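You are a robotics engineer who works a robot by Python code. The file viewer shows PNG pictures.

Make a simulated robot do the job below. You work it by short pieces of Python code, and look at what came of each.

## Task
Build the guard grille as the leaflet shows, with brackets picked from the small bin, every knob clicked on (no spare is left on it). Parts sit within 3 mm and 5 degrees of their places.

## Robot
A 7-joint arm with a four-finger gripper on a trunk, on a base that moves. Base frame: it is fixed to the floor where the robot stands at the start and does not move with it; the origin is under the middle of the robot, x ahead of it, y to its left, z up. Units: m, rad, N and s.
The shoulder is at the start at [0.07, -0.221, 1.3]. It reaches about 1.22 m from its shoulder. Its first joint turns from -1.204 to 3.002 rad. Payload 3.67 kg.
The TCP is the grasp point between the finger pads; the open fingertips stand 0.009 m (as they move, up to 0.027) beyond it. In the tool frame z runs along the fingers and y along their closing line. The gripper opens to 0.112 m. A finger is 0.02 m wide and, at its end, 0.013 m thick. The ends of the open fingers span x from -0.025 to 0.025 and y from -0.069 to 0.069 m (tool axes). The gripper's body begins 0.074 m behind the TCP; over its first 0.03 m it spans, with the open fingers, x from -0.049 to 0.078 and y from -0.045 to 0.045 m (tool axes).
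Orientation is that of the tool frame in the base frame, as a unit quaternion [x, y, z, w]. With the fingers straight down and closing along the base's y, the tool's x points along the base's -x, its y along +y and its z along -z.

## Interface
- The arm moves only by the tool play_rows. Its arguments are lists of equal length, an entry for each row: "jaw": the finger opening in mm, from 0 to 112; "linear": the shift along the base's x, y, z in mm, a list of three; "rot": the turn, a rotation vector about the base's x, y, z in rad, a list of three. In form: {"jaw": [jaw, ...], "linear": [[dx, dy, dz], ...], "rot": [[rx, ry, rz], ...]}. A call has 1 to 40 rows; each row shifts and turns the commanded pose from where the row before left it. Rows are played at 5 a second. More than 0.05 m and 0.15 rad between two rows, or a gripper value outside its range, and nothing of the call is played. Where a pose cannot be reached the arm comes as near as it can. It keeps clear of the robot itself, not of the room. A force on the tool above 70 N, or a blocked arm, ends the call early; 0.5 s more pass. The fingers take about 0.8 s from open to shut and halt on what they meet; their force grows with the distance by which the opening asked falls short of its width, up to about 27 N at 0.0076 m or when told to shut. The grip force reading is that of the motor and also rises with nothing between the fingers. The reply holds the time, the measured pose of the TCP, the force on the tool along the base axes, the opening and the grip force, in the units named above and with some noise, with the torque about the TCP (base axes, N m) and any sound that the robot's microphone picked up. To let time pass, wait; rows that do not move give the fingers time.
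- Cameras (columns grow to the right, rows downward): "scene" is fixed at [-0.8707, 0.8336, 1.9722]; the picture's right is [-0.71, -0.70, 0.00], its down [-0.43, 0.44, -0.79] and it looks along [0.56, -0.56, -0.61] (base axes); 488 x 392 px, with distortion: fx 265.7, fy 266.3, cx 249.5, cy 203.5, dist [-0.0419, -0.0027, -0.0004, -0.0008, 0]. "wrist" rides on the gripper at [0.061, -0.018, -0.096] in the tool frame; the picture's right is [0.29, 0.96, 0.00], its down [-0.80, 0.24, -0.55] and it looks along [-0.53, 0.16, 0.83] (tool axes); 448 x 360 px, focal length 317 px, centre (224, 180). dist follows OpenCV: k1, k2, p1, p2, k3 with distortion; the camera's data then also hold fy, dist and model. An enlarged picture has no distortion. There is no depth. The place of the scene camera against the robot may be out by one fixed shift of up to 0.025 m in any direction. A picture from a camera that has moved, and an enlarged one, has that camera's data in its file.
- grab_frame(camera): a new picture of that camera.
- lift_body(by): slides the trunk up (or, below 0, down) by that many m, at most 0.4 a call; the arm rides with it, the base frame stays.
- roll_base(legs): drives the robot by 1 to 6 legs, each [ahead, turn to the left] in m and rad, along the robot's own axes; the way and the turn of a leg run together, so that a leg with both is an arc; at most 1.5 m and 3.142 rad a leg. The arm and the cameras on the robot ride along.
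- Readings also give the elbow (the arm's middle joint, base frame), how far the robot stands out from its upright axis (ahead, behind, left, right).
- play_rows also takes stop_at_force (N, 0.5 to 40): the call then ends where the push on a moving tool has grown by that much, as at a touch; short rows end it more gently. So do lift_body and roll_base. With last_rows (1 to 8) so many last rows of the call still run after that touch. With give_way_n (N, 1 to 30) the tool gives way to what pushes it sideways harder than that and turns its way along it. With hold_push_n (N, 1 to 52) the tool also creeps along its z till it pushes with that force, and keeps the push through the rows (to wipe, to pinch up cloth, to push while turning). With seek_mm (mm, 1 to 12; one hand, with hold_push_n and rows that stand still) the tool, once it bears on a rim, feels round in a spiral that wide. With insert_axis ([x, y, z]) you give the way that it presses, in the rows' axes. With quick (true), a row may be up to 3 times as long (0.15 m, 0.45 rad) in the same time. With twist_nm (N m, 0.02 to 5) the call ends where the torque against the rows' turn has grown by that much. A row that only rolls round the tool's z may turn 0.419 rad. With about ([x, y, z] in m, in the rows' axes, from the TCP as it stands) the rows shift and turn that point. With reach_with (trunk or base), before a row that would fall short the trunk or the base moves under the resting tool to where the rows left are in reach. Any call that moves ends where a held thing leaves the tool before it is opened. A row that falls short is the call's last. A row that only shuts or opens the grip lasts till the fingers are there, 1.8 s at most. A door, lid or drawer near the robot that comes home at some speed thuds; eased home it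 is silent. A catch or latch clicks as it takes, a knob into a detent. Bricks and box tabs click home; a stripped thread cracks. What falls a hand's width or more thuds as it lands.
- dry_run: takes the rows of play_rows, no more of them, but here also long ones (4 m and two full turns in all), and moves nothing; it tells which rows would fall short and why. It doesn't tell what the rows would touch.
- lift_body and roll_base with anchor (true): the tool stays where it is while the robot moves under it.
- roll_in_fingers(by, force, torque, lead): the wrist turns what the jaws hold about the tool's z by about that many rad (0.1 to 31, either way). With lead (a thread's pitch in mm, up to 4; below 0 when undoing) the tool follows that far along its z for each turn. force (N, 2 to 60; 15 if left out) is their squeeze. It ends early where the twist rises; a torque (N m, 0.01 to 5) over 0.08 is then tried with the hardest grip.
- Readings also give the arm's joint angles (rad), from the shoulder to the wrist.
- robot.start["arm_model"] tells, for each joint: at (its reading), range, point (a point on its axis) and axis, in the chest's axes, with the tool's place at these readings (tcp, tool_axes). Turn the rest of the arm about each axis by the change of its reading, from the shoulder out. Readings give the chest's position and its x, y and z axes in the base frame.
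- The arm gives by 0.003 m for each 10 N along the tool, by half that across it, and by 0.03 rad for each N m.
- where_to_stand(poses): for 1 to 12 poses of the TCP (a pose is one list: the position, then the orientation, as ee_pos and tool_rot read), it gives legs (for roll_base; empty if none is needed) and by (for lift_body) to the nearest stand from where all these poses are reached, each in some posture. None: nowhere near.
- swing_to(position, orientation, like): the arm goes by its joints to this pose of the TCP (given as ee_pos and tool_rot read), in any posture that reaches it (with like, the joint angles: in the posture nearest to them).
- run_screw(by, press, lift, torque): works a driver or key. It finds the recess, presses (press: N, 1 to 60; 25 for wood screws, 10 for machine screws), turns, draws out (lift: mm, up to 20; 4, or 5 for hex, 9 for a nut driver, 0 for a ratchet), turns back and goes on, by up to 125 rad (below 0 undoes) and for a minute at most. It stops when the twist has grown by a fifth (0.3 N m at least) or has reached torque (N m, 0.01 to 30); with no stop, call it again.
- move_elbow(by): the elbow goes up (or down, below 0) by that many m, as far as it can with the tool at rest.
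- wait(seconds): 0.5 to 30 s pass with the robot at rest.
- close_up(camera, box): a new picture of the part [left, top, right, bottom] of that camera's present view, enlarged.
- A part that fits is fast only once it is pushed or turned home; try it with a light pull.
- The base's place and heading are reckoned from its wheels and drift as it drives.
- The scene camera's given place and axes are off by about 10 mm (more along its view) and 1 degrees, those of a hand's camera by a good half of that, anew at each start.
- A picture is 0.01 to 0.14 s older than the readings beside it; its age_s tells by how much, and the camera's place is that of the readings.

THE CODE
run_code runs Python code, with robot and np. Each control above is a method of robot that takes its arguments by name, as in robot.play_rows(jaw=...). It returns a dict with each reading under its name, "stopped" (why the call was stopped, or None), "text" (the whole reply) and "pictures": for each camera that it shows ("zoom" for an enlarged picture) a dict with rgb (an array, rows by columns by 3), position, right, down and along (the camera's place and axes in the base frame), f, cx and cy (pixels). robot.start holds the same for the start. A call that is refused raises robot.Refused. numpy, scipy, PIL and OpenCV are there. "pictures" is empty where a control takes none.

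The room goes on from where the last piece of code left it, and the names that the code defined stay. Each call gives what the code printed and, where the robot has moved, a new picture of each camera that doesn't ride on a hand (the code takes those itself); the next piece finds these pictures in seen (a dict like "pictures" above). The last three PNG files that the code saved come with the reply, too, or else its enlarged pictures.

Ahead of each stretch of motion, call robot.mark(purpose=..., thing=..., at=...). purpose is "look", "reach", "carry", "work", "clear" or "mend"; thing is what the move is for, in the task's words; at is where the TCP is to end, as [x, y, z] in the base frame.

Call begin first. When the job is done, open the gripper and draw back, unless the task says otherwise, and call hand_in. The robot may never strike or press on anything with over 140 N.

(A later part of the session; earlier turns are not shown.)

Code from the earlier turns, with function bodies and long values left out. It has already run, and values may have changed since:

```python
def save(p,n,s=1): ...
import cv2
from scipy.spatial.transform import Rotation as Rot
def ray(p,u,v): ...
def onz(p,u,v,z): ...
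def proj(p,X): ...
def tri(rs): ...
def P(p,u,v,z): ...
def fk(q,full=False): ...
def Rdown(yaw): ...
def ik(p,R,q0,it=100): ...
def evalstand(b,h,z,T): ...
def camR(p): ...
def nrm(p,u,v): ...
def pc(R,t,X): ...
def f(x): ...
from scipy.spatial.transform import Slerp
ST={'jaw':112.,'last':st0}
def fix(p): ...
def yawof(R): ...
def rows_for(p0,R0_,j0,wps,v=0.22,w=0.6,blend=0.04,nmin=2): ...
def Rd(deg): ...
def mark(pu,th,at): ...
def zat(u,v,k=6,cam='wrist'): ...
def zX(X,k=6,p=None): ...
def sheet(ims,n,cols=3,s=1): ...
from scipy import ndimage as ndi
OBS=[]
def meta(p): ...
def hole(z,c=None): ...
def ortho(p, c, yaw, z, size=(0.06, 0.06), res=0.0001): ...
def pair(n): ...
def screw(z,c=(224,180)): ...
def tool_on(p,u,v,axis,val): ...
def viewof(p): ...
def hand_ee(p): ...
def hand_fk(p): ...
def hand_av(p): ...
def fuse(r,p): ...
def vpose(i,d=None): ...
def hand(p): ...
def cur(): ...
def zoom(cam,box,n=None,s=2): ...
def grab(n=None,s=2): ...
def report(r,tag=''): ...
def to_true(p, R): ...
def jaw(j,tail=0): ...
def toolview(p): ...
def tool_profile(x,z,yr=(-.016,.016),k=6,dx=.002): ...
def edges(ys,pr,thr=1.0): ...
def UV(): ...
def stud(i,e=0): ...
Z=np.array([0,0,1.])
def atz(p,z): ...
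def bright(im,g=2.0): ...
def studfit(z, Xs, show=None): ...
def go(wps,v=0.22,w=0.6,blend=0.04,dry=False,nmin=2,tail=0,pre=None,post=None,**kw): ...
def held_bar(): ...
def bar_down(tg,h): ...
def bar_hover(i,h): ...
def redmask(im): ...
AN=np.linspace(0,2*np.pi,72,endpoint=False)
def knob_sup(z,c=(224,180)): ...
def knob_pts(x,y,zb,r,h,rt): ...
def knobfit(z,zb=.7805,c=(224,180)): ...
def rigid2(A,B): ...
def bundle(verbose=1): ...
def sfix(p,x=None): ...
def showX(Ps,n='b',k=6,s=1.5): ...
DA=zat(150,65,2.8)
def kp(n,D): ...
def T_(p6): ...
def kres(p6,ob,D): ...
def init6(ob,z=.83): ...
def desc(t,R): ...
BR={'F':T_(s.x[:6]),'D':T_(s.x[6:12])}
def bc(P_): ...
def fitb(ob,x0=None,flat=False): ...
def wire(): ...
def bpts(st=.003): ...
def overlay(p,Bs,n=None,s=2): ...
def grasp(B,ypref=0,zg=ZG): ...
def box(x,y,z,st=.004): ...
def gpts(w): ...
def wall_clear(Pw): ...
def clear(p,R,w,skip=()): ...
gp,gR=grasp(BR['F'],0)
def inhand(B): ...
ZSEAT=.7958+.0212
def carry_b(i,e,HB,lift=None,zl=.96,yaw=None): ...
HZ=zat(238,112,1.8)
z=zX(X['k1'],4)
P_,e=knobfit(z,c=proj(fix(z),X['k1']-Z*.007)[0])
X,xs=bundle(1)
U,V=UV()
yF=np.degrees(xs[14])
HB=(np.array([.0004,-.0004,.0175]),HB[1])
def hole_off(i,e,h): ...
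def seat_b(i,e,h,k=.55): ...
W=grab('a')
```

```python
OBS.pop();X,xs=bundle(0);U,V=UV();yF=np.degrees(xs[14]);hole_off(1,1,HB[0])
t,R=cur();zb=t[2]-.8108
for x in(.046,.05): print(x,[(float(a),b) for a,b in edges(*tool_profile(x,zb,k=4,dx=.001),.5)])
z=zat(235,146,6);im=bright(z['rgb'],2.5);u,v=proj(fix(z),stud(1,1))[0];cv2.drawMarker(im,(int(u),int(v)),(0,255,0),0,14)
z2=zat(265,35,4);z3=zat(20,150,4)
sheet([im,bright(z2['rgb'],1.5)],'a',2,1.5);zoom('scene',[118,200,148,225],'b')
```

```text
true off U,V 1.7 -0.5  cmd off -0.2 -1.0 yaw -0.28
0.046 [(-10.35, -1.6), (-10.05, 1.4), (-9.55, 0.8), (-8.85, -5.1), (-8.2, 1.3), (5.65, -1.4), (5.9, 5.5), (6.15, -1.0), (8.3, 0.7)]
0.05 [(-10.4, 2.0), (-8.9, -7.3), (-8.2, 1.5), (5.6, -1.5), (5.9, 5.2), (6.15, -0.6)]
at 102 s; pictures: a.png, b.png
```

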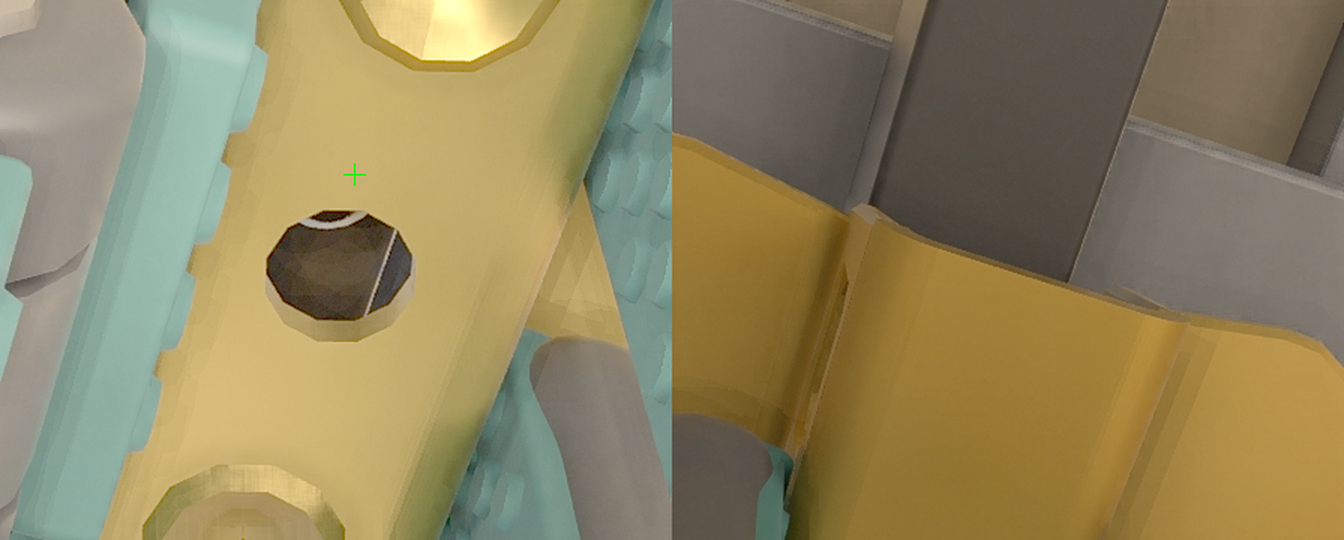

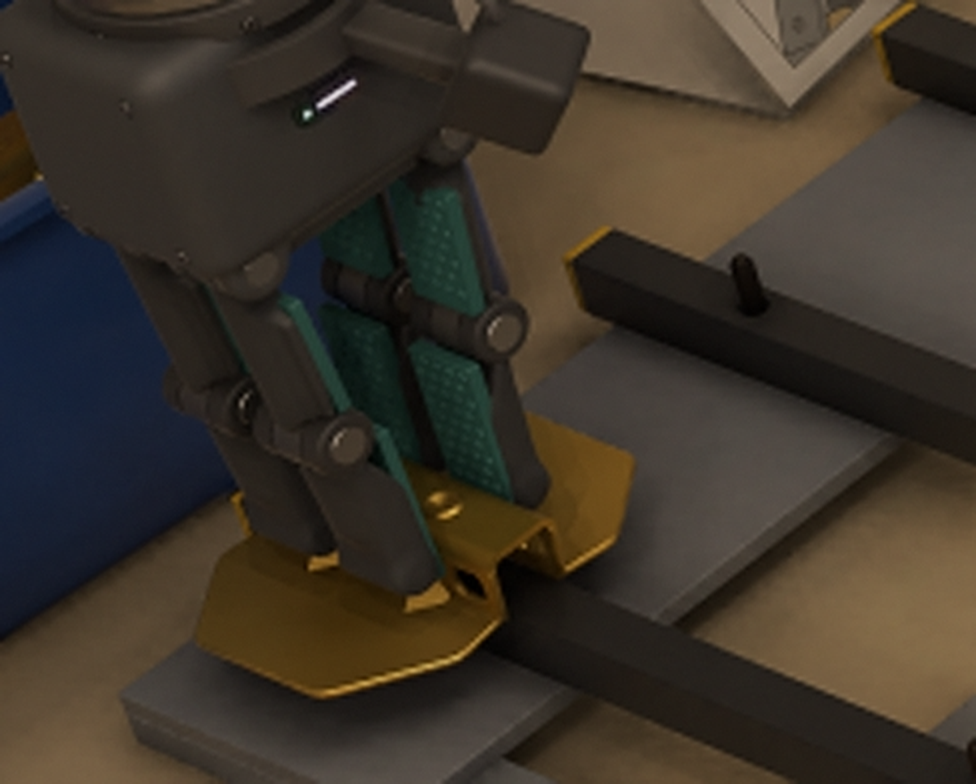

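```python
def bar_y(xs_=(.046,.05)):
    t,R=cur();zb=t[2]-.8108;o=[]
    for x in xs_:
        e=edges(*tool_profile(x,zb,k=4,dx=.001),1.5);best=None
        for a,ga in e:
            for b,gb in e:
                if ga<0<gb and abs(b-a-14.8)<.5 and (best is None or gb-ga>best[0]): best=(gb-ga,(a+b)/2)
        if best: o.append(best[1])
    return np.mean(o)/1000 if o else None
print(bar_y())
a=ST['cp']-V*.0009;Rn=Rd(yF+.2);zs=ZSEAT+HB[0][2]
r=go([(a-Z*.0003,Rn,0),(atz(a,zs-.003),Rn,0)],v=.015,blend=.0003,stop_at_force=6);print(zs,bar_y());hole_off(1,1,HB[0]);W=grab('a')
```

```text
-0.0014874999999999999
 t 104.8 p [0.6308 0.4596 0.835 ] yaw 17.92 F [0.3, 0.2, -1.6] M [-0.04, 0.01, 0.0] w 0.02 g 27.0 q [ 1.3   1.23  1.4   1.93  1.32  1.21 -1.73] STOP stopped in row 10: the force on the tool changed by as much as was asked; the commanded pose now lies on the row's line, as far along as the tool got ["stopped in row 10: the force on the tool changed by as much as was asked; the commanded pose now lies on the row's line, as far along as the tool got"]
   err mm [0.9 1.1 3.5] mrad [ 0.3 -2.1 -0.5]
0.8344999999999999 7.499999999999974e-05
true off U,V 1.1 -1.2  cmd off -0.2 -2.0 yaw 0.17
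at 105 s; pictures: scene, a.png
```

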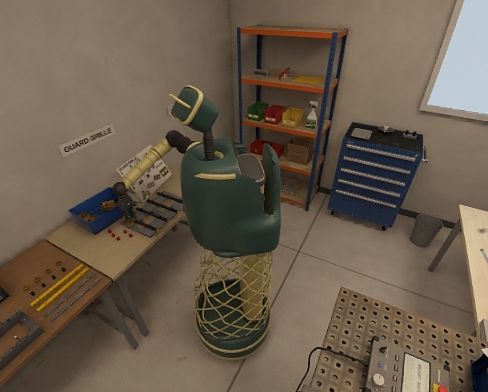

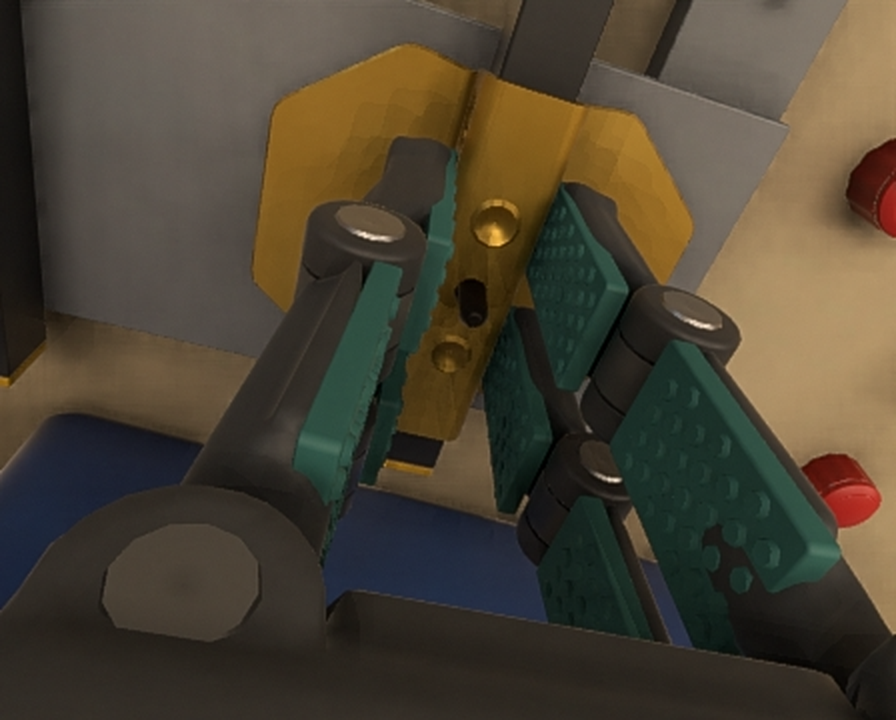

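```python
z=zX(stud(1,1));sheet([bright(z['rgb'],1.6)],'b',1,2);print(proj(fix(z),stud(1,1))*2);Zs1=z
for nm,pts_ in {'L cap':[(370,222),(336,215),(404,230)],'L barrel':[(306,215),(424,245)],'R cap':[(692,310),(662,300),(722,322)],'R barrel':[(740,345)],'palm cap':[(182,582),(103,590),(260,575)],'palm barrel':[(325,580),(190,486)],'tipL':[(395,140),(452,152)],'tipR':[(566,184),(612,200)]}.items():
    print(nm,[np.round(tool_on(W,a/2,b/2,0,.0255)*1000,1)[1:].tolist() for a,b in pts_])
```

```text
[[448.0211 360.048 ]]
L cap [[-23.3, -20.3], [-27.7, -20.9], [-18.8, -19.9]]
L barrel [[-31.1, -23.4], [-15.9, -22.9]]
R cap [[23.3, -20.5], [18.8, -19.9], [27.5, -21.8]]
R barrel [[27.8, -27.7]]
palm cap [[-28.3, -76.3], [-32.0, -77.6], [-24.3, -75.0]]
palm barrel [[-20.6, -74.6], [-30.1, -69.4]]
tipL [[-22.7, 19.3], [-11.8, 22.3]]
tipR [[11.5, 23.5], [20.9, 21.8]]
at 105 s; pictures: b.png
```

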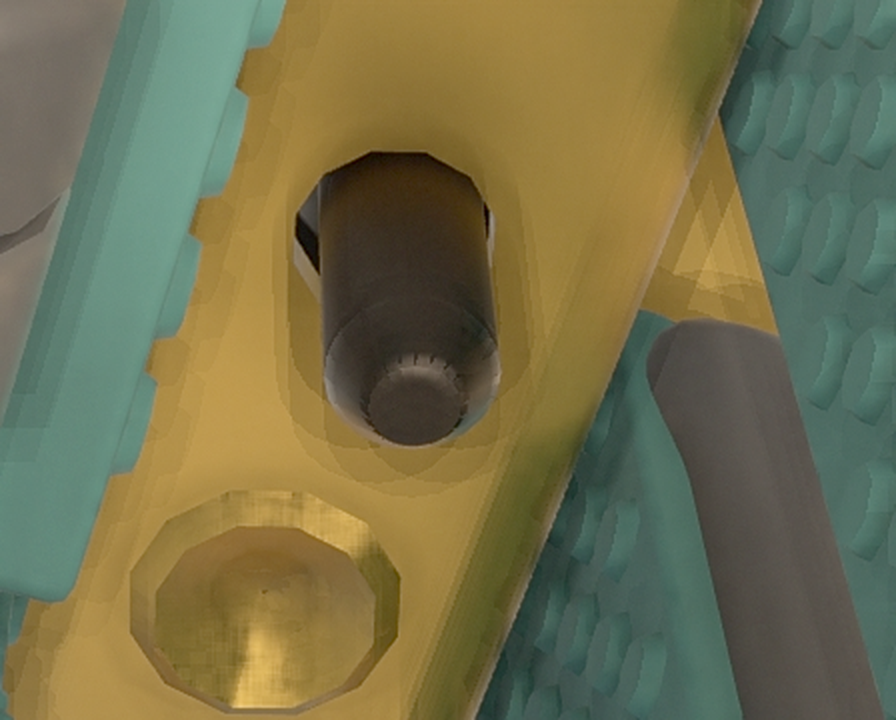

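```python
OBS.append(('s1f',meta(Zs1),416/2,405/2));X,xs=bundle(1);U,V=UV();yF=np.degrees(xs[14]);hole_off(1,1,HB[0])
del BR['F']
def gpts(w):
    h=w/2000;P_=[];zk=-.0204-(0 if w<40 else (w-40)*.0001)
    for sy in(1,-1):
        m=[1,sy,1];P_+=[box((-.025,.025),(h,h+.013),(zk,.0265),.003)*m]
        for x in np.linspace(-.0265,.0265,12):
            for a in np.linspace(0,1,14):
                c=np.array([x,(h+.0133)*(1-a)+.0283*a,zk*(1-a)-.076*a]);P_.append((c+np.c_[0*AN,np.cos(AN),np.sin(AN)][::9]*.0077)*m)
    return np.vstack(P_),box((-.049,.078),(-.045,.045),(-.104,-.074))
gone=[]
for k,yp in[('D',-90),('C',-40),('B',-90),('E',30),('H',0),('G',0),('A',0)]:
    p,R=grasp(BR[k],yp);gone.append(k);print(k,p,round(yawof(R)),clear(p,R,32,gone))
S=zoom('scene',[74,200,108,226],'b')
ZG=.0175
gp,gR=grasp(BR['D'],-90,ZG);n_=-gR[:,2]
mark('clear','bracket',atz(ST['cp'],.89))
jaw(36)
mark('reach','bracket',gp)
Rm=Slerp([0,1],Rot.from_matrix([ST['cR'],gR]))
go([(atz(ST['cp'],.89),ST['cR'],40),(atz(ST['cp'],.96)+[.02,0,0],Rm(.15).as_matrix(),50),(atz(gp+n_*.11-[.03,0,0],.96),Rm(.92).as_matrix(),50),(gp+n_*.075,gR,44),(gp+n_*.045,gR,40)],v=.2,w=.72)
W=grab();overlay(fix(W),{k:BR[k] for k in 'DEC'},'a',3);
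```

```text
x [-0.0036 -0.0081  0.0077  0.0586 -0.0226 -0.0986  0.0246  0.005   0.7959  0.8273  0.7912  0.18    0.5922  0.2824  0.3101  0.105   0.0005 -0.      0.0004]
sd [0.0009 0.001  0.0007 0.0002 0.0002 0.0002 0.0001 0.0001 0.0004 0.0003 0.0003 0.0001 0.0004 0.0003 0.0015 0.0001 0.0004 0.0003 0.0013]
rms 0.2885034602581674 big []
last view d [-0.9  0.1 -0.4  0.   0.   0. ]
true off U,V -0.4 -0.6  cmd off -0.8 -1.7 yaw 0.16
D [0.9043 0.5006 0.8474] -107 ('finger-wall 10 body-wall 27', {})
C [0.8524 0.4789 0.8299] -47 ('finger-wall 17 body-wall 9', {'A': 1, 'B': 7, 'E': 9})
B [0.8033 0.4994 0.823 ] -106 ('finger-wall 32 body-wall 16', {'A': 0})
E [0.9153 0.5231 0.8212] 51 ('finger-wall 0 body-wall 8', {})
H [0.7849 0.6794 0.8395] -28 ('finger-wall 0 body-wall 2', {})
G [0.8532 0.653  0.8204] 27 ('finger-wall 35 body-wall 13', {})
A [0.7775 0.4337 0.8412] 12 ('finger-wall 0 body-wall 10', {})
 t 105.5 p [0.6305 0.4592 0.8349] yaw 17.92 F [-0.5, 0.3, -0.2] M [0.01, 0.04, 0.0] w 0.0357 g 0.1 q [ 1.3   1.23  1.4   1.93  1.32  1.21 -1.73]  ['mean force: [-0.08, -0.02, -0.45]']
 t 110.5 p [0.9076 0.4965 0.894 ] yaw -107.25 F [0.2, -0.3, 0.0] M [0.02, -0.04, -0.01] w 0.0445 g 0.0 q [ 1.36  1.09  1.52  1.19  1.68  1.29 -0.22]  
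   err mm [-0.5 -0.5  0.9] mrad [-1.6 -0.8  1.5]
at 110 s; pictures: scene, b.png, a.png
```

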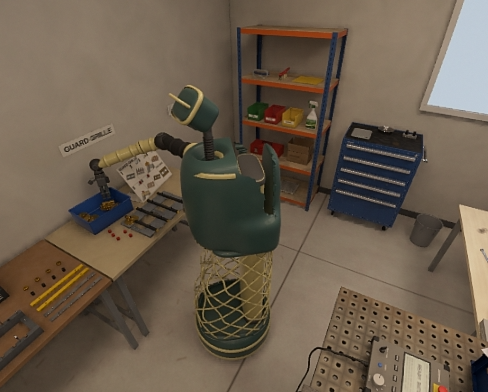

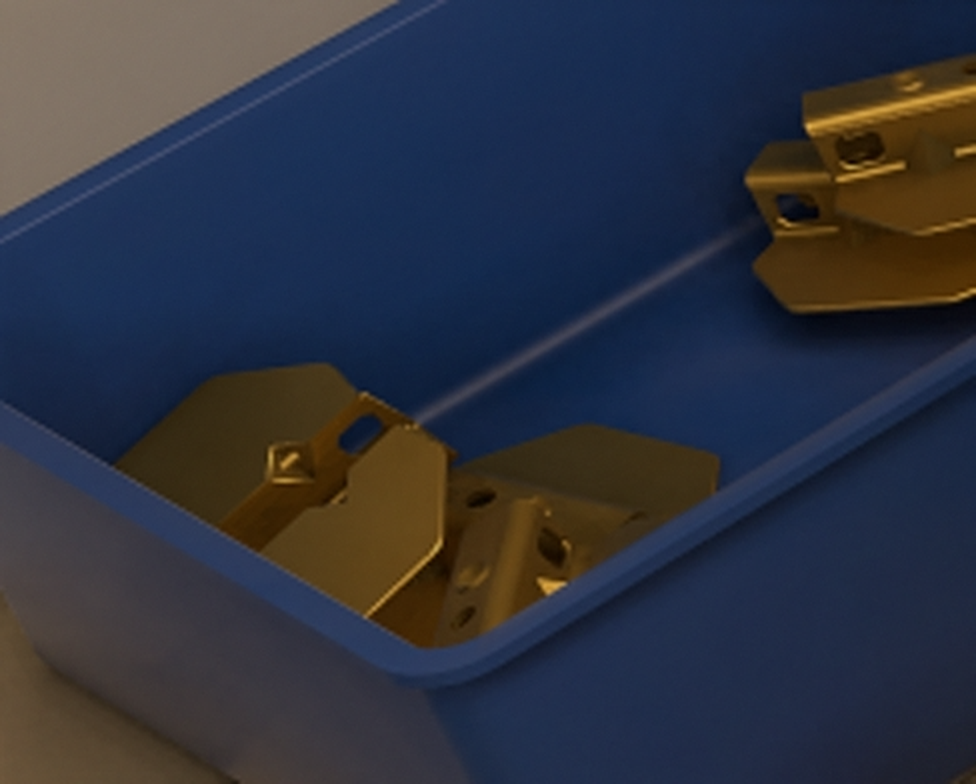

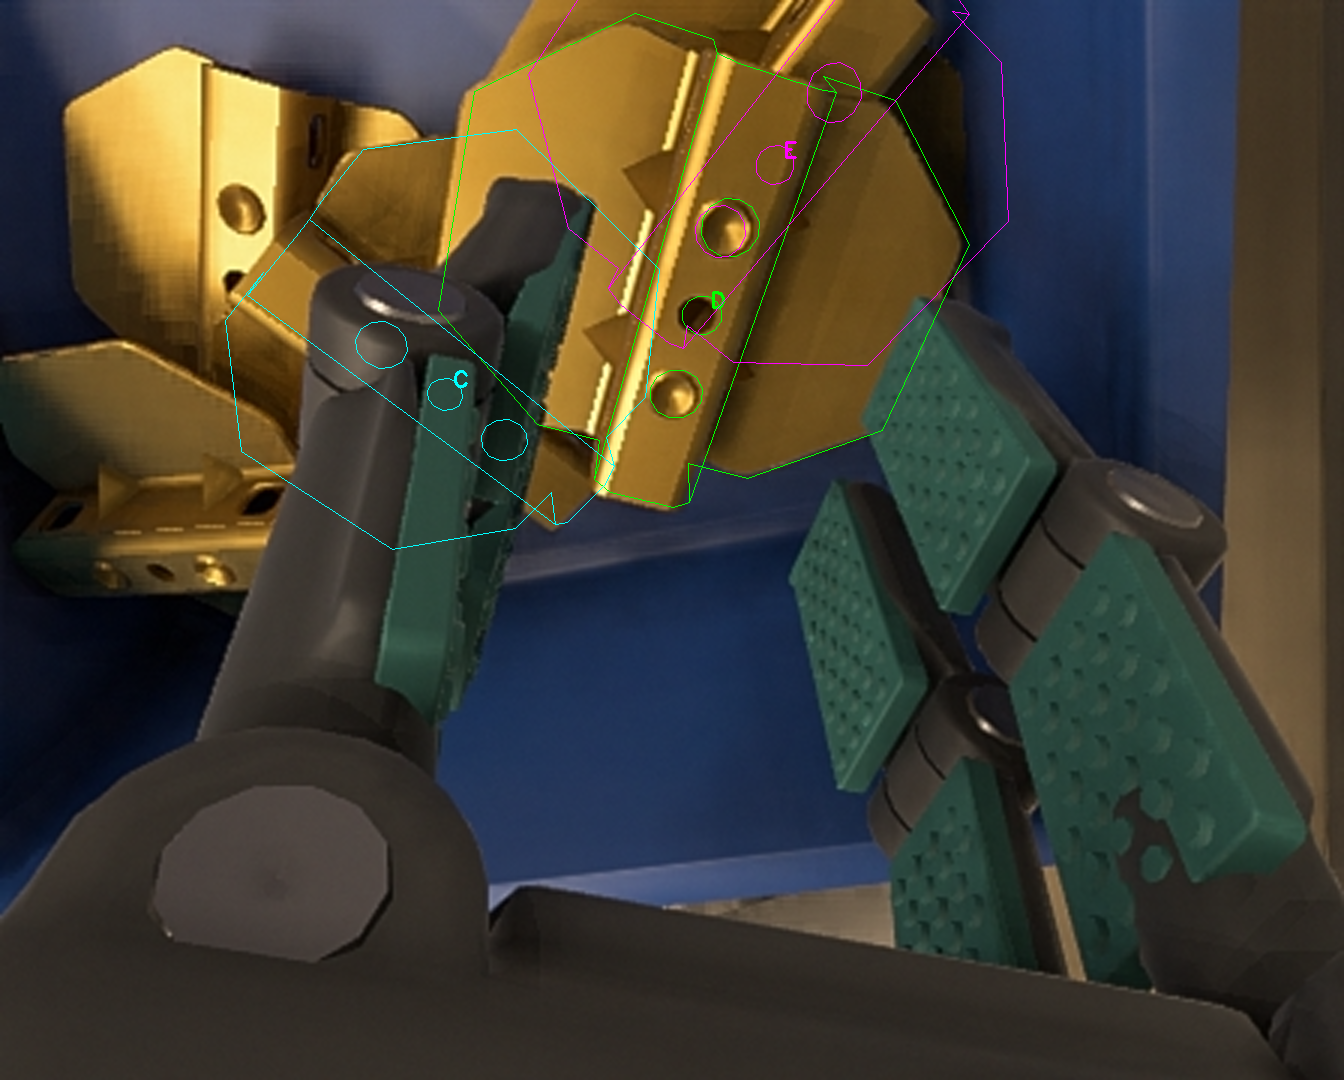

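```python
EA=zat(55,155,4);EB=zat(70,65,3.3)
save(EA,'b',3)
go([(gp,gR,34)],v=.07);jaw(0)
HB=inhand(BR['D']);print(HB[0],Rot.from_matrix(HB[1]).as_euler('xyz',degrees=True))
HZ=zat(238,112,1.8);overlay(toolview(HZ),{'D':HB},'a',3);
```

```text
t 112.0 p [0.9034 0.4992 0.8474] yaw -107.37 F [-0.2, -0.3, -0.1] M [0.01, -0.01, -0.01] w 0.0344 g 0.0 q [ 1.31  1.06  1.5   1.15  1.69  1.23 -0.24]  
   err mm [-0.9 -1.3 -1.1] mrad [-2.2  4.8 -0.3]
 t 112.6 p [0.9038 0.5004 0.8492] yaw -107.35 F [1.0, -0.7, 4.2] M [-0.11, 0.16, 0.05] w 0.02 g 26.9 q [ 1.31  1.06  1.5   1.16  1.69  1.22 -0.24]  ['mean force: [0.5, -0.19, 1.85]']
[0.0002 0.0006 0.0182] [179.9113  -0.2013   0.0112]
at 113 s; pictures: scene, b.png, a.png
```

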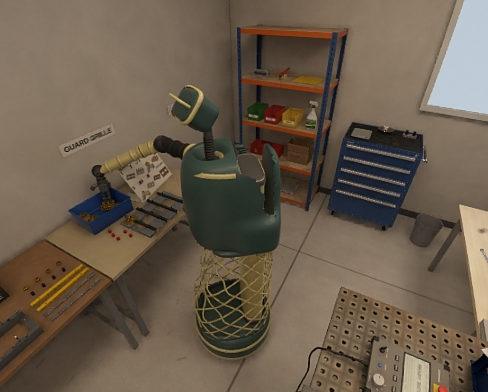

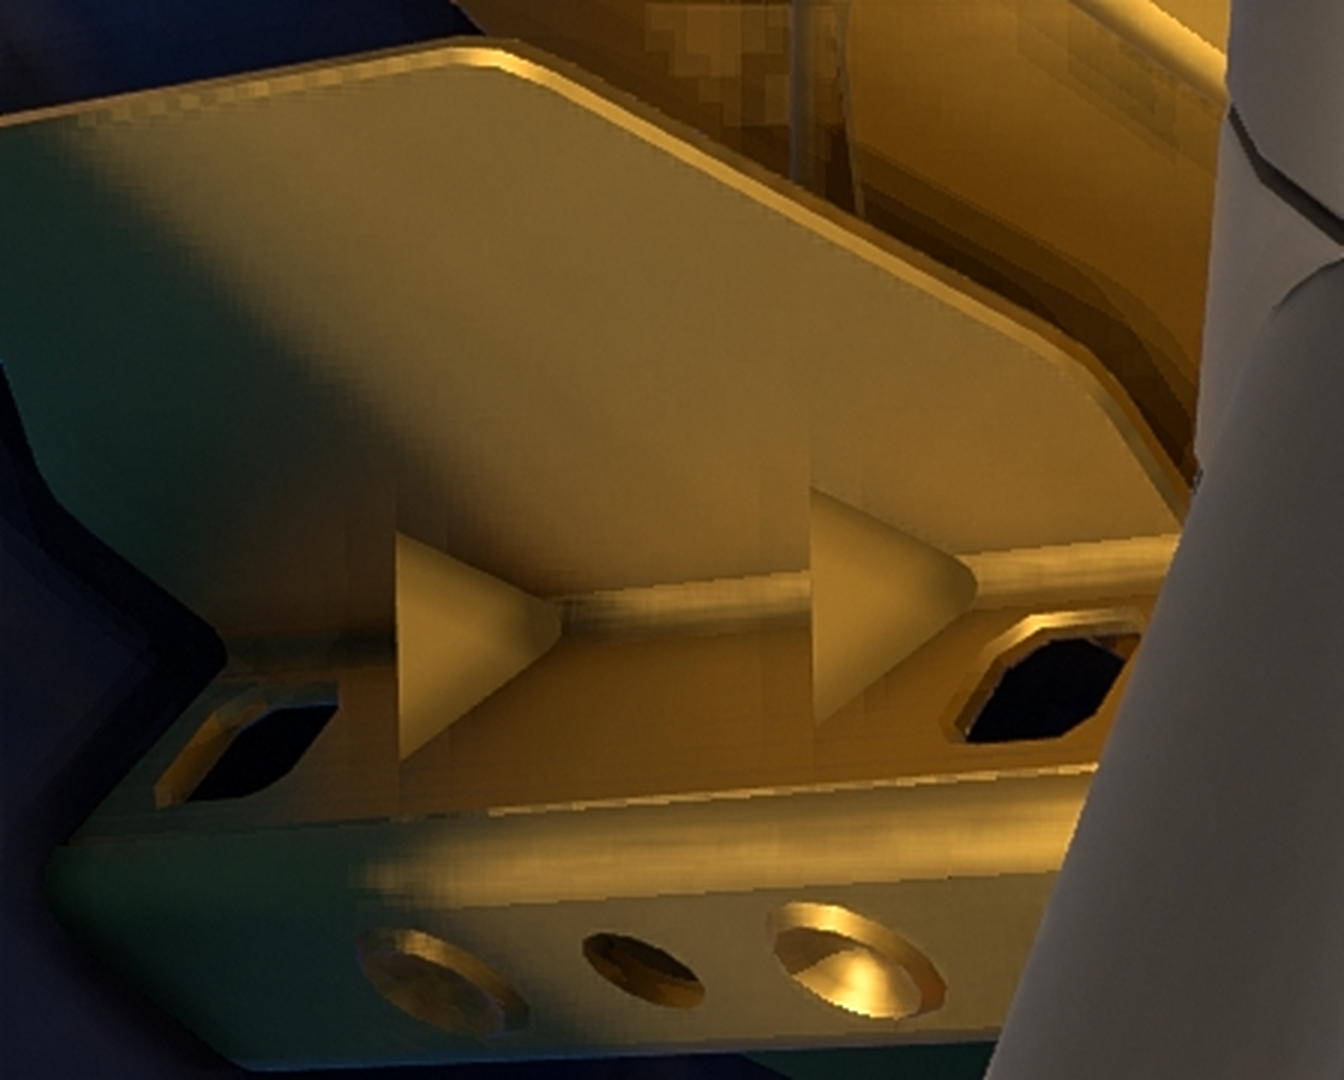

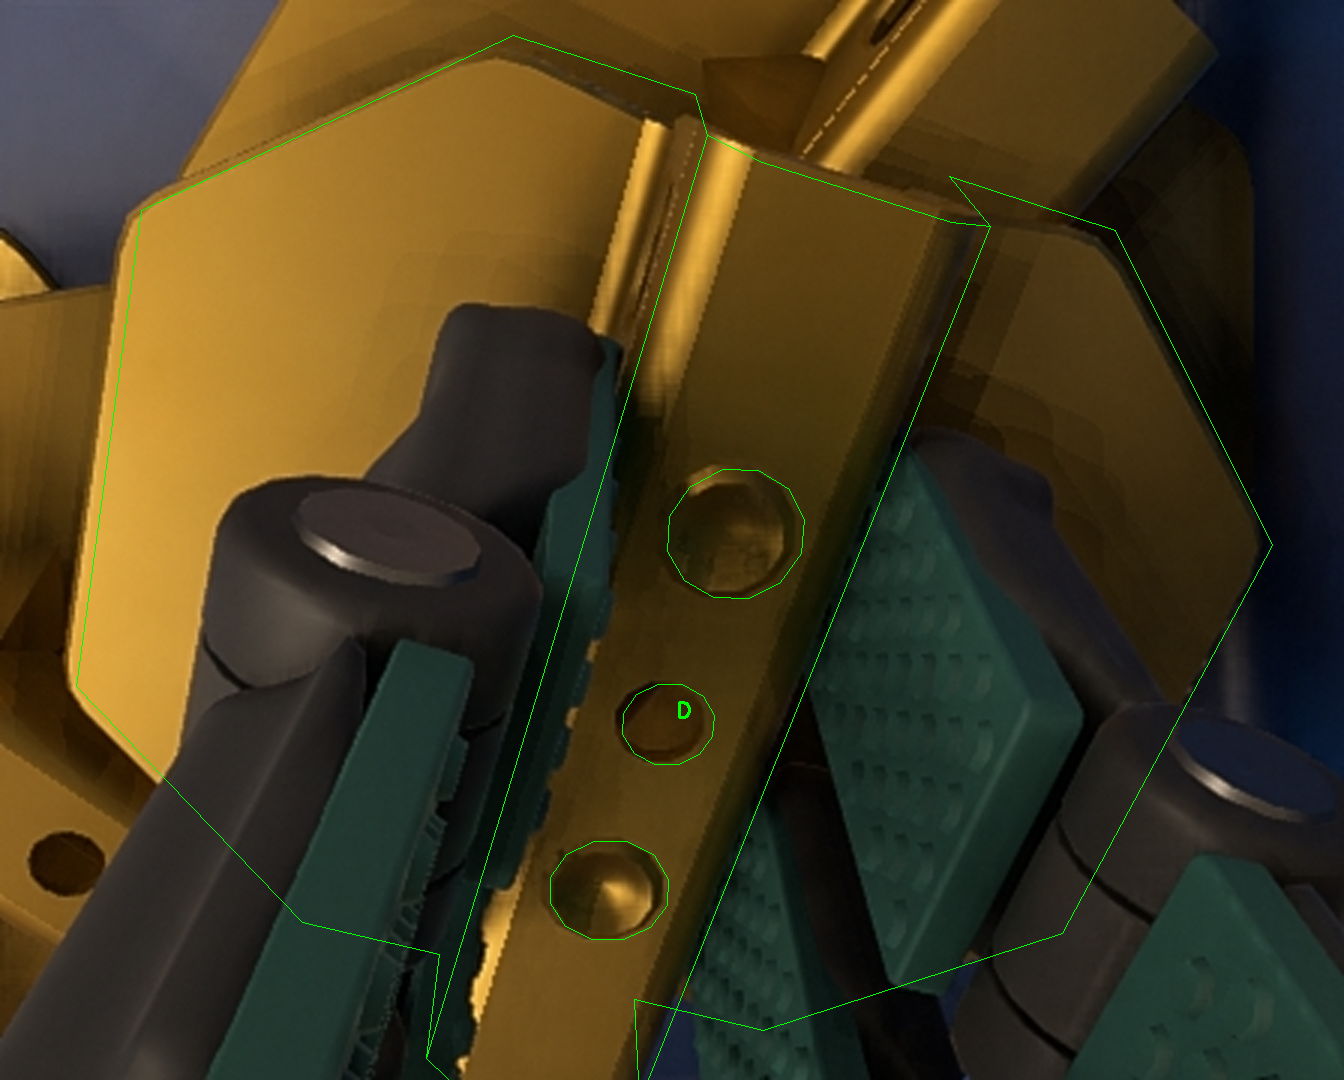

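```python
HB=(np.array([.0004,0,.018]),HB[1]);del BR['D']
YP=yF-180
def carry_b(i,e,HB,pre=(),zl=.96,Rt=None):
    Rt=Rd(YP) if Rt is None else Rt
    hw=Rt@HB[0];tg=stud(i,e)-atz(hw,0)-V*.0008
    mark('carry','bracket',atz(tg,ZSEAT-hw[2]))
    wps=list(pre) if len(pre) else [(ST['cp']+Z*.05,ST['cR'],0)]
    p0,R0_=wps[-1][:2];Rm=Slerp([0,1],Rot.from_matrix([R0_,Rt]))
    d=np.linalg.norm((tg-p0)[:2]);a=.07/d
    wps+=[(atz(p0,zl),Rm(.12).as_matrix(),0),(atz(tg+(p0-tg)*min(a,.3),zl),Rm(.88).as_matrix(),0),(atz(tg,.90),Rt,0),(atz(tg,.841-hw[2]),Rt,0)]
    return go(wps,v=.2,w=.7,blend=.035,tail=2)
def goldness(im):
    g=cv2.GaussianBlur(im.astype(np.float32),(0,0),1);return (g[...,0]-g[...,2])/(g[...,0]+g[...,2]+12)
def held_hole(zh=.018,c=(235,146)):
    z=zat(*c,6);m=goldness(z['rgb'])<.36;lab,n=ndi.label(ndi.binary_fill_holes(m))
    best=min([(np.hypot(*(np.array(ndi.center_of_mass(lab==i))[::-1]-(224,180))),i) for i in range(1,n+1) if 1500<(lab==i).sum()<12000]);yy,xx=np.nonzero(lab==best[1])
    # the dark part is the hole's lower rim cut by its upper rim: its middle lies half a sheet deep
    h=tool_on(z,xx.mean()+.5,yy.mean()+.5,2,zh+.00075);h[2]=zh;return h,z
def hole_off(i,e,h):
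    t,R=cur();d=t+R@h-stud(i,e);c=ST['cp']+ST['cR']@h-stud(i,e);print('true off U,V %.1f %.1f  cmd off %.1f %.1f yaw %.2f'%(d@U*1e3,d@V*1e3,c@U*1e3,c@V*1e3,(yawof(R)-yF+90)%180-90));return d,c
r=carry_b(2,1,HB)
h,z=held_hole();print(h);HB=(h,HB[1]);d,c=hole_off(2,1,h)
W=grab();overlay(toolview(W),{'D':HB},'a',3);
t,R=cur();print([(x,[(float(a),b) for a,b in edges(*tool_profile(x,t[2]-.8108,k=4,dx=.001),1.5)]) for x in(.046,-.08,-.1)])
```

```text
t 115.9 p [0.6618 0.3603 0.8578] yaw -162.02 F [1.0, -0.8, -0.8] M [0.01, -0.02, -0.02] w 0.02 g 26.9 q [1.36 1.43 1.34 2.   1.35 1.2  1.28]  ['mean force: [0.01, 0.09, -1.87]']
   err mm [ 0.1  1.3 -1.2] mrad [-4.8  2.6  3.8]
[ 0.0005 -0.0002  0.018 ]
true off U,V 0.5 0.6  cmd off 0.1 -0.6 yaw 0.22
[(0.046, [(-9.55, 2.3), (-8.0, -5.9), (-7.6, 3.5), (-7.05, -1.8), (6.8, 7.0), (7.05, -5.2)]), (-0.08, [(-15.9, -3.4), (-13.3, 2.0), (-13.0, -1.9), (-12.25, -2.2), (-10.6, 1.6), (-8.9, 1.6), (-8.6, -1.8), (-3.75, -1.6), (-2.3, 2.8), (6.5, -4.0), (7.1, 8.5)]), (-0.1, [(-12.95, 2.7), (-12.65, -3.1), (-11.8, 2.3), (-8.65, 3.3), (-7.75, -5.7), (-7.05, 2.5), (6.5, -3.7), (7.0, 1.6), (7.25, -3.9)])]
at 116 s; pictures: scene, a.png
```

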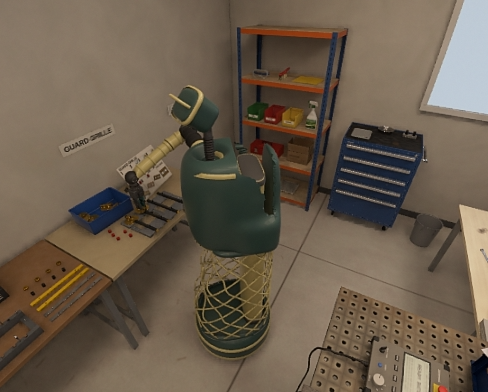

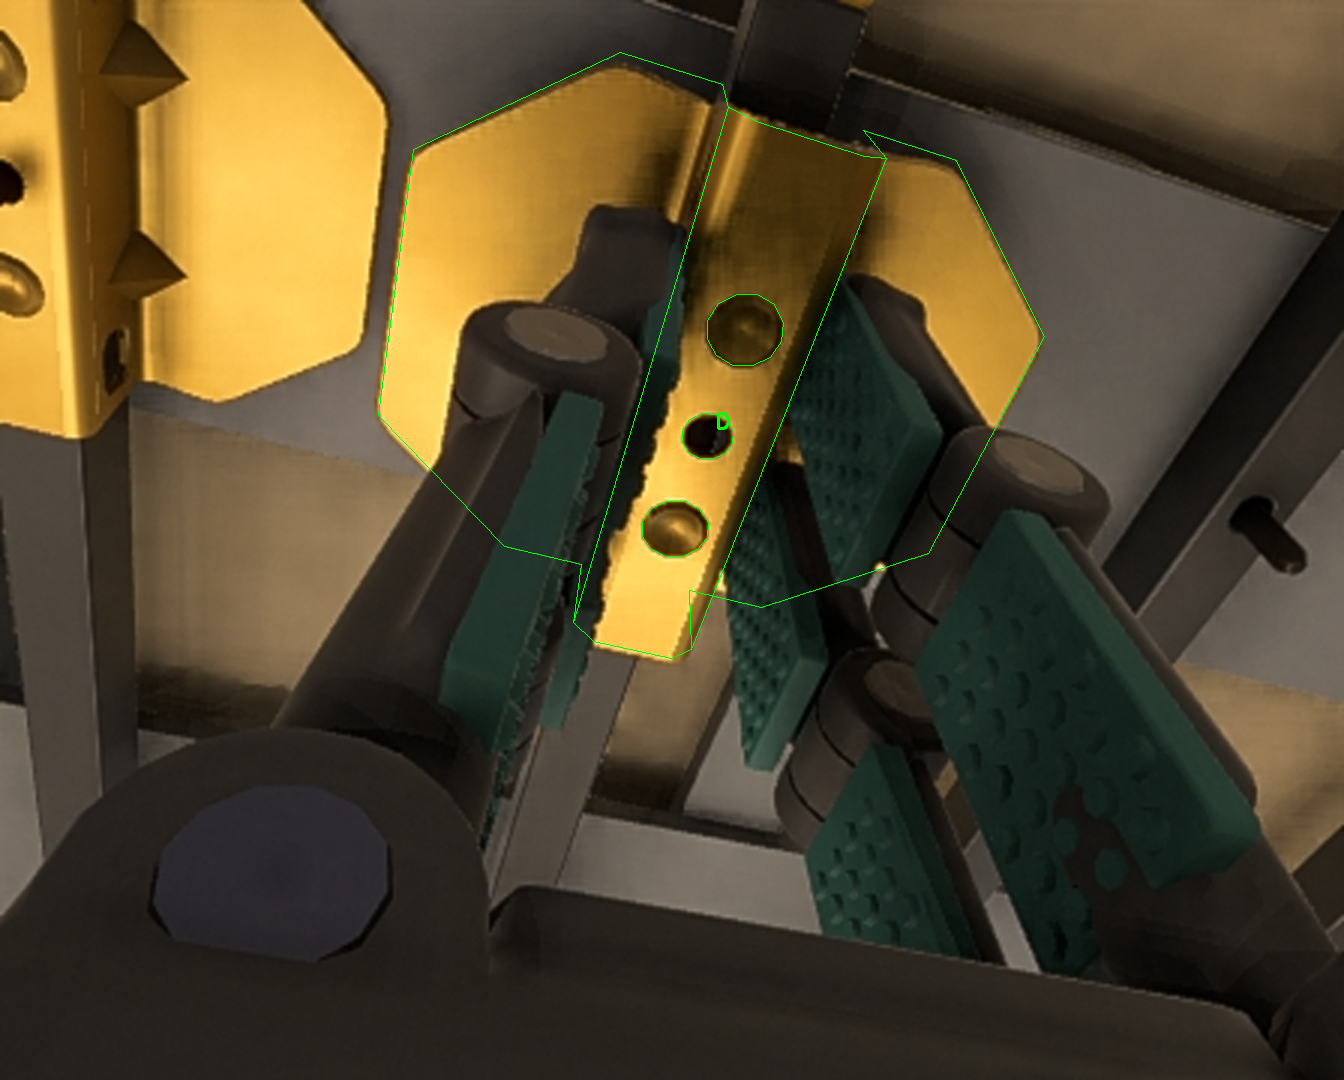

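```python
def tipview(Ps,n='b'):
    ims=[];zs_=[]
    for P_ in Ps:
        z=zX(P_);im=bright(z['rgb'],2);u,v=proj(fix(z),P_)[0];cv2.drawMarker(im,(int(u),int(v)),(0,255,0),0,8);ims.append(im);zs_.append(z);print(round(u*2,1),round(v*2,1))
    sheet(ims,n,min(2,len(ims)),2);return zs_
zz=tipview([stud(3,1)])
```

```text
737.4 360.5
at 116 s; pictures: b.png
```

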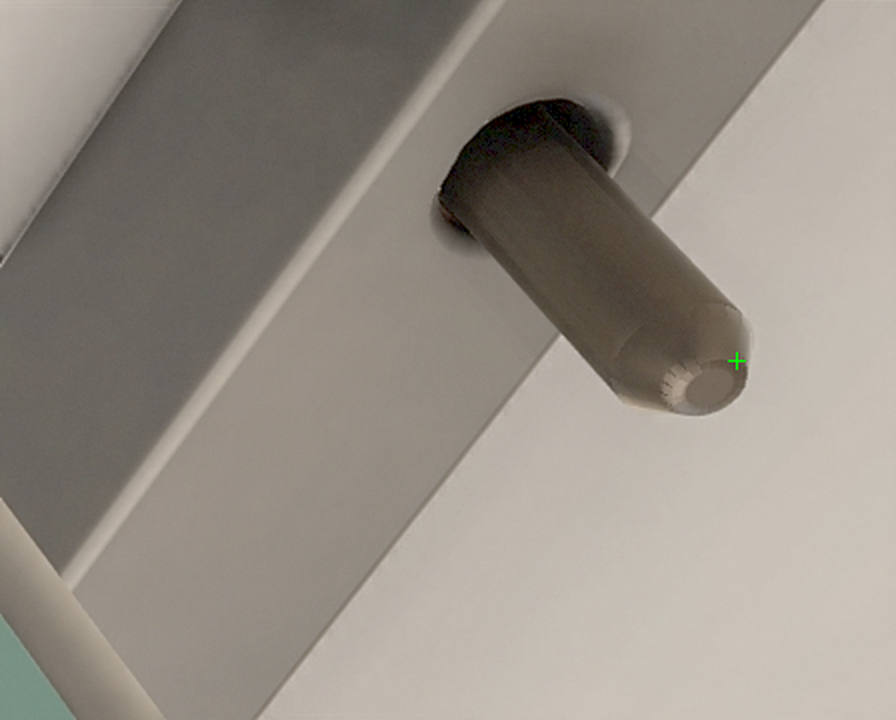

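```python
OBS.append(('s3f',meta(zz[0]),710/2,386/2));X,xs=bundle(1);U,V=UV();yF=np.degrees(xs[14]);YP=yF-180
d,c=hole_off(2,1,h)
def lower_b(h,du,dv,dyaw=0,F=6):
    a=ST['cp']+U*du/1000+V*dv/1000;Rn=Rot.from_euler('z',dyaw,degrees=True).as_matrix()@ST['cR'];zs=ZSEAT-(Rn@h)[2]
    r=go([(a-Z*.002,Rn,0),(atz(a,zs-.003),Rn,0)],v=.022,blend=.001,stop_at_force=F);print('seat expected',round(zs,4),'got',round(cur()[0][2],4));return cur()[0][2]<zs+.003
ok=lower_b(h,-1.0,.4,-.1);W=grab('a')
```

```text
x [-0.0036 -0.0079  0.0078  0.0587 -0.0226 -0.0987  0.0247  0.005   0.7959  0.8274  0.7913  0.18    0.5915  0.2824  0.3086  0.105  -0.0003  0.     -0.0012]
sd [0.0009 0.001  0.0007 0.0002 0.0002 0.0002 0.0001 0.0001 0.0004 0.0003 0.0003 0.0001 0.0003 0.0003 0.0013 0.0001 0.0004 0.0003 0.0012]
rms 0.29063826826963346 big []
last view d [ 0.6 -0.  -0.   0.  -0.1  0.3]
true off U,V 1.5 0.3  cmd off 0.6 -0.7 yaw 0.32
 t 117.3 p [0.661  0.3601 0.8516] yaw -162.02 F [-0.6, 0.2, -1.6] M [-0.02, 0.01, 0.0] w 0.02 g 26.3 q [1.36 1.43 1.33 2.   1.35 1.19 1.28] STOP stopped in row 5: the force on the tool changed by as much as was asked; the commanded pose now lies on the row's line, as far along as the tool got ["stopped in row 5: the force on the tool changed by as much as was asked; the commanded pose now lies on the row's line, as far along as the tool got"]
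   err mm [ 0.3  1.1 19.6] mrad [-5.4  2.2  5.4]
seat expected 0.835 got 0.8516
at 117 s; pictures: scene, a.png
```

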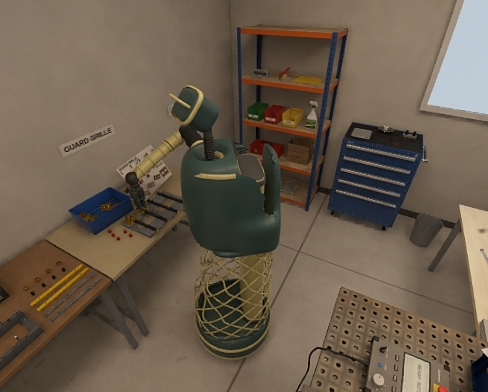

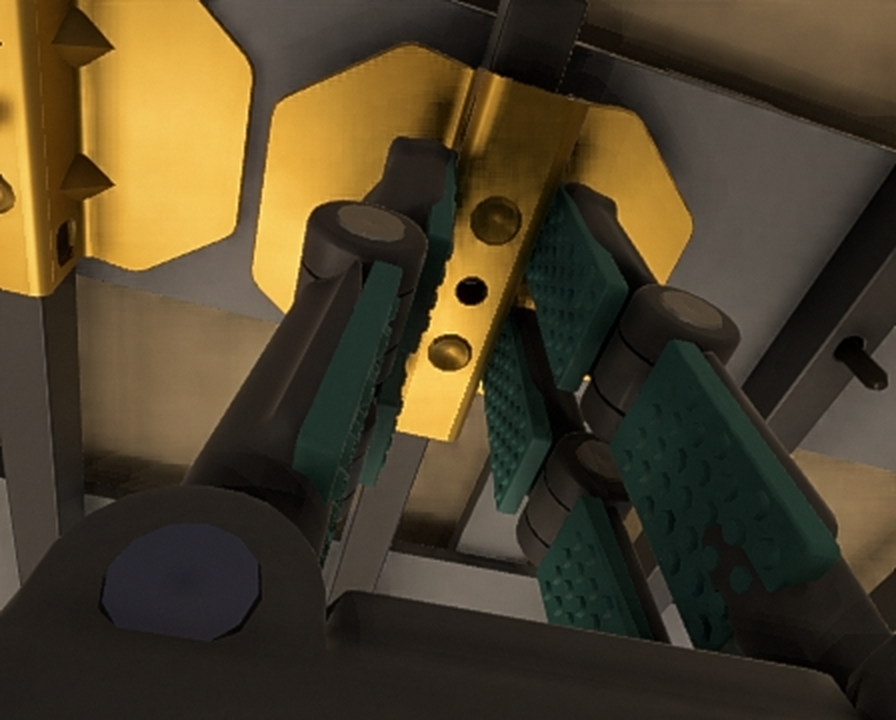

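```python
hole_off(2,1,h);t,R=cur()
print([(x,[(float(a),b) for a,b in edges(*tool_profile(x,t[2]-.8108,k=4,dx=.001),2.5)]) for x in(.044,-.08,-.1)])
h2,z=held_hole();print(h2)
zz=tipview([stud(2,1),stud(3,1)])
```

```text
true off U,V 0.2 0.5  cmd off -0.4 -0.3 yaw 0.29
[(0.044, [(-7.7, -4.0), (-7.35, 3.5), (7.05, 5.9), (7.3, -8.3)]), (-0.08, [(-13.05, -2.6), (-4.05, 3.1), (6.5, -4.2), (7.05, 9.2)]), (-0.1, [(-14.75, -5.3), (-13.65, 2.6), (-12.35, 3.7), (-9.4, 7.0), (-7.75, -5.5), (6.45, -3.6), (7.2, -4.7)])]
[ 0.0005 -0.0002  0.018 ]
447.7 359.9
822.6 359.5
at 117 s; pictures: b.png
```

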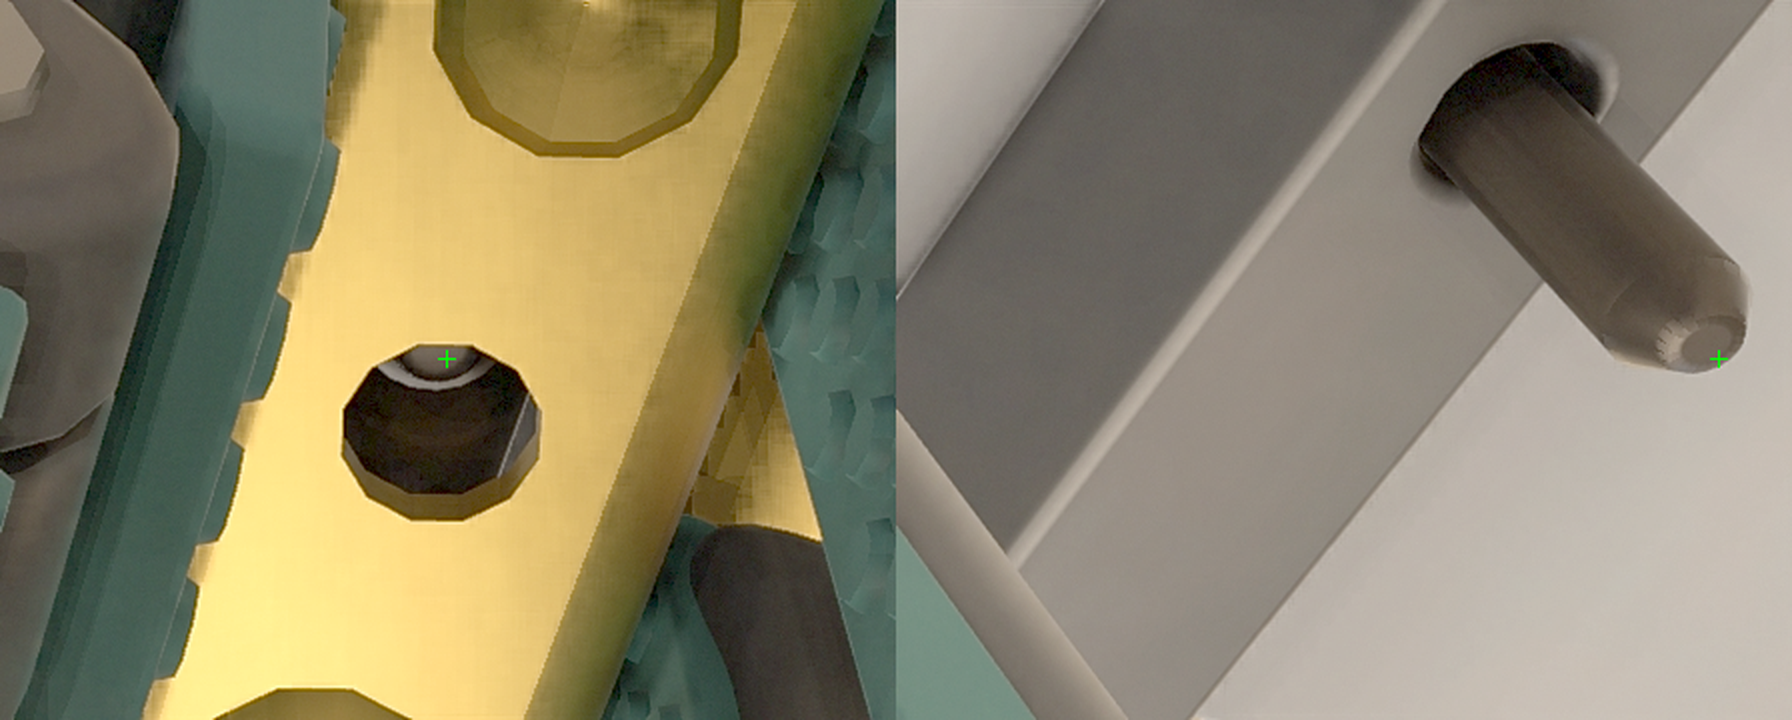

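```python
ZSEAT=.7959+.0217
def seek(F=8,mm=2,n=5,**kw):
    j=ST['jaw'];r=robot.play_rows(jaw=[j]*n,linear=[[0,0,0]]*n,rot=[[0,0,0]]*n,hold_push_n=F,seek_mm=mm,**kw);report(r);t,R=cur();ST['cp']=t.copy();return r
mark('work','bracket',atz(ST['cp'],.8355))
r=seek();W=grab('a');hole_off(2,1,h)
```

```text
t 135.5 p [0.6603 0.3599 0.8346] yaw -161.14 F [-1.2, -0.4, 5.8] M [0.12, -0.17, -0.11] w 0.02 g 27.3 q [1.39 1.41 1.26 1.98 1.34 1.14 1.27]  ['mean force: [-0.57, 1.42, 6.03]', 'the tool went since the first touch: [-0.0003, 0.0004, 0.0]']
true off U,V -0.5 0.7  cmd off -0.4 0.6 yaw 1.18
at 135 s; pictures: scene, a.png
```

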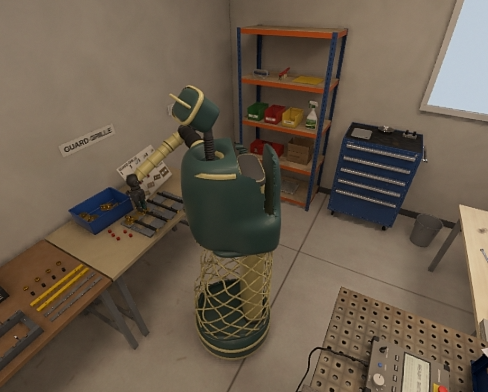

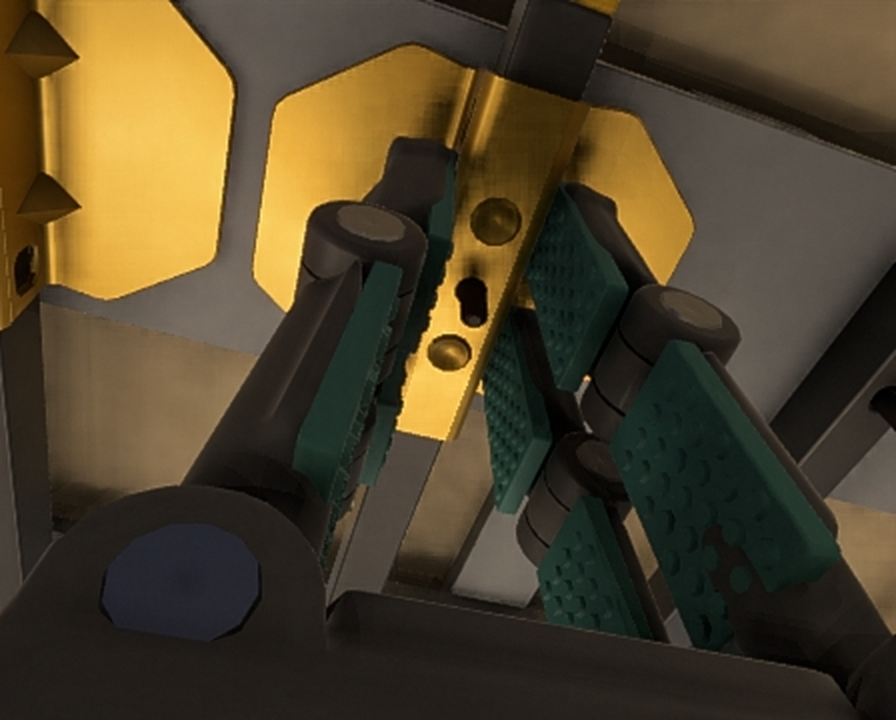

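```python
mark('clear','bracket',atz(ST['cp'],.89))
jaw(36);t,R=cur();print(Rot.from_matrix(R@ST['cR'].T).as_rotvec())
obsA=[(fix(DA),3,{'h':(432,406),'d+':(402,566),'d-':(462,242),'o++':(888,762),'o-+':(985,372),'g++':(645,627),'g-+':(711,319),'u++':(530,603),'u-+':(595,288),'w++':(457,830),'t+-':(305,785)}),
 (fix(EA),3,{'h':(643,969),'d+':(858,960),'d-':(445,982),'g++':(810,487),'g-+':(397,531),'u++':(816,726),'u-+':(402,762),'o++':(498,48),'w-+':(68,847)})]
BR['A']=fitb(obsA)
SE=zoom('scene',[96,190,130,216]);overlay(sfix(SE),{k:BR[k] for k in 'EC'},'a',2);save(SE,'b',2)
overlay(fix(EB),{k:BR[k] for k in 'BC'},'c',2);
```

```text
t 137.0 p [0.6607 0.3595 0.8347] yaw -161.16 F [0.7, -0.4, 0.8] M [-0.01, -0.02, -0.02] w 0.0357 g 0.1 q [1.39 1.41 1.26 1.98 1.34 1.14 1.27]  ['mean force: [-0.2, -0.01, -0.45]']
[0.003  0.0039 0.0204]
p [0.7795 0.4385 0.8234] yaw 12.6 tilt 22.8 n [-0.1253 -0.3662  0.9221] res 1.70 max 4.5 bin [-0.0769 -0.1152  0.8234] zmin 0.7849
at 137 s; pictures: scene, a.png, b.png, c.png
```

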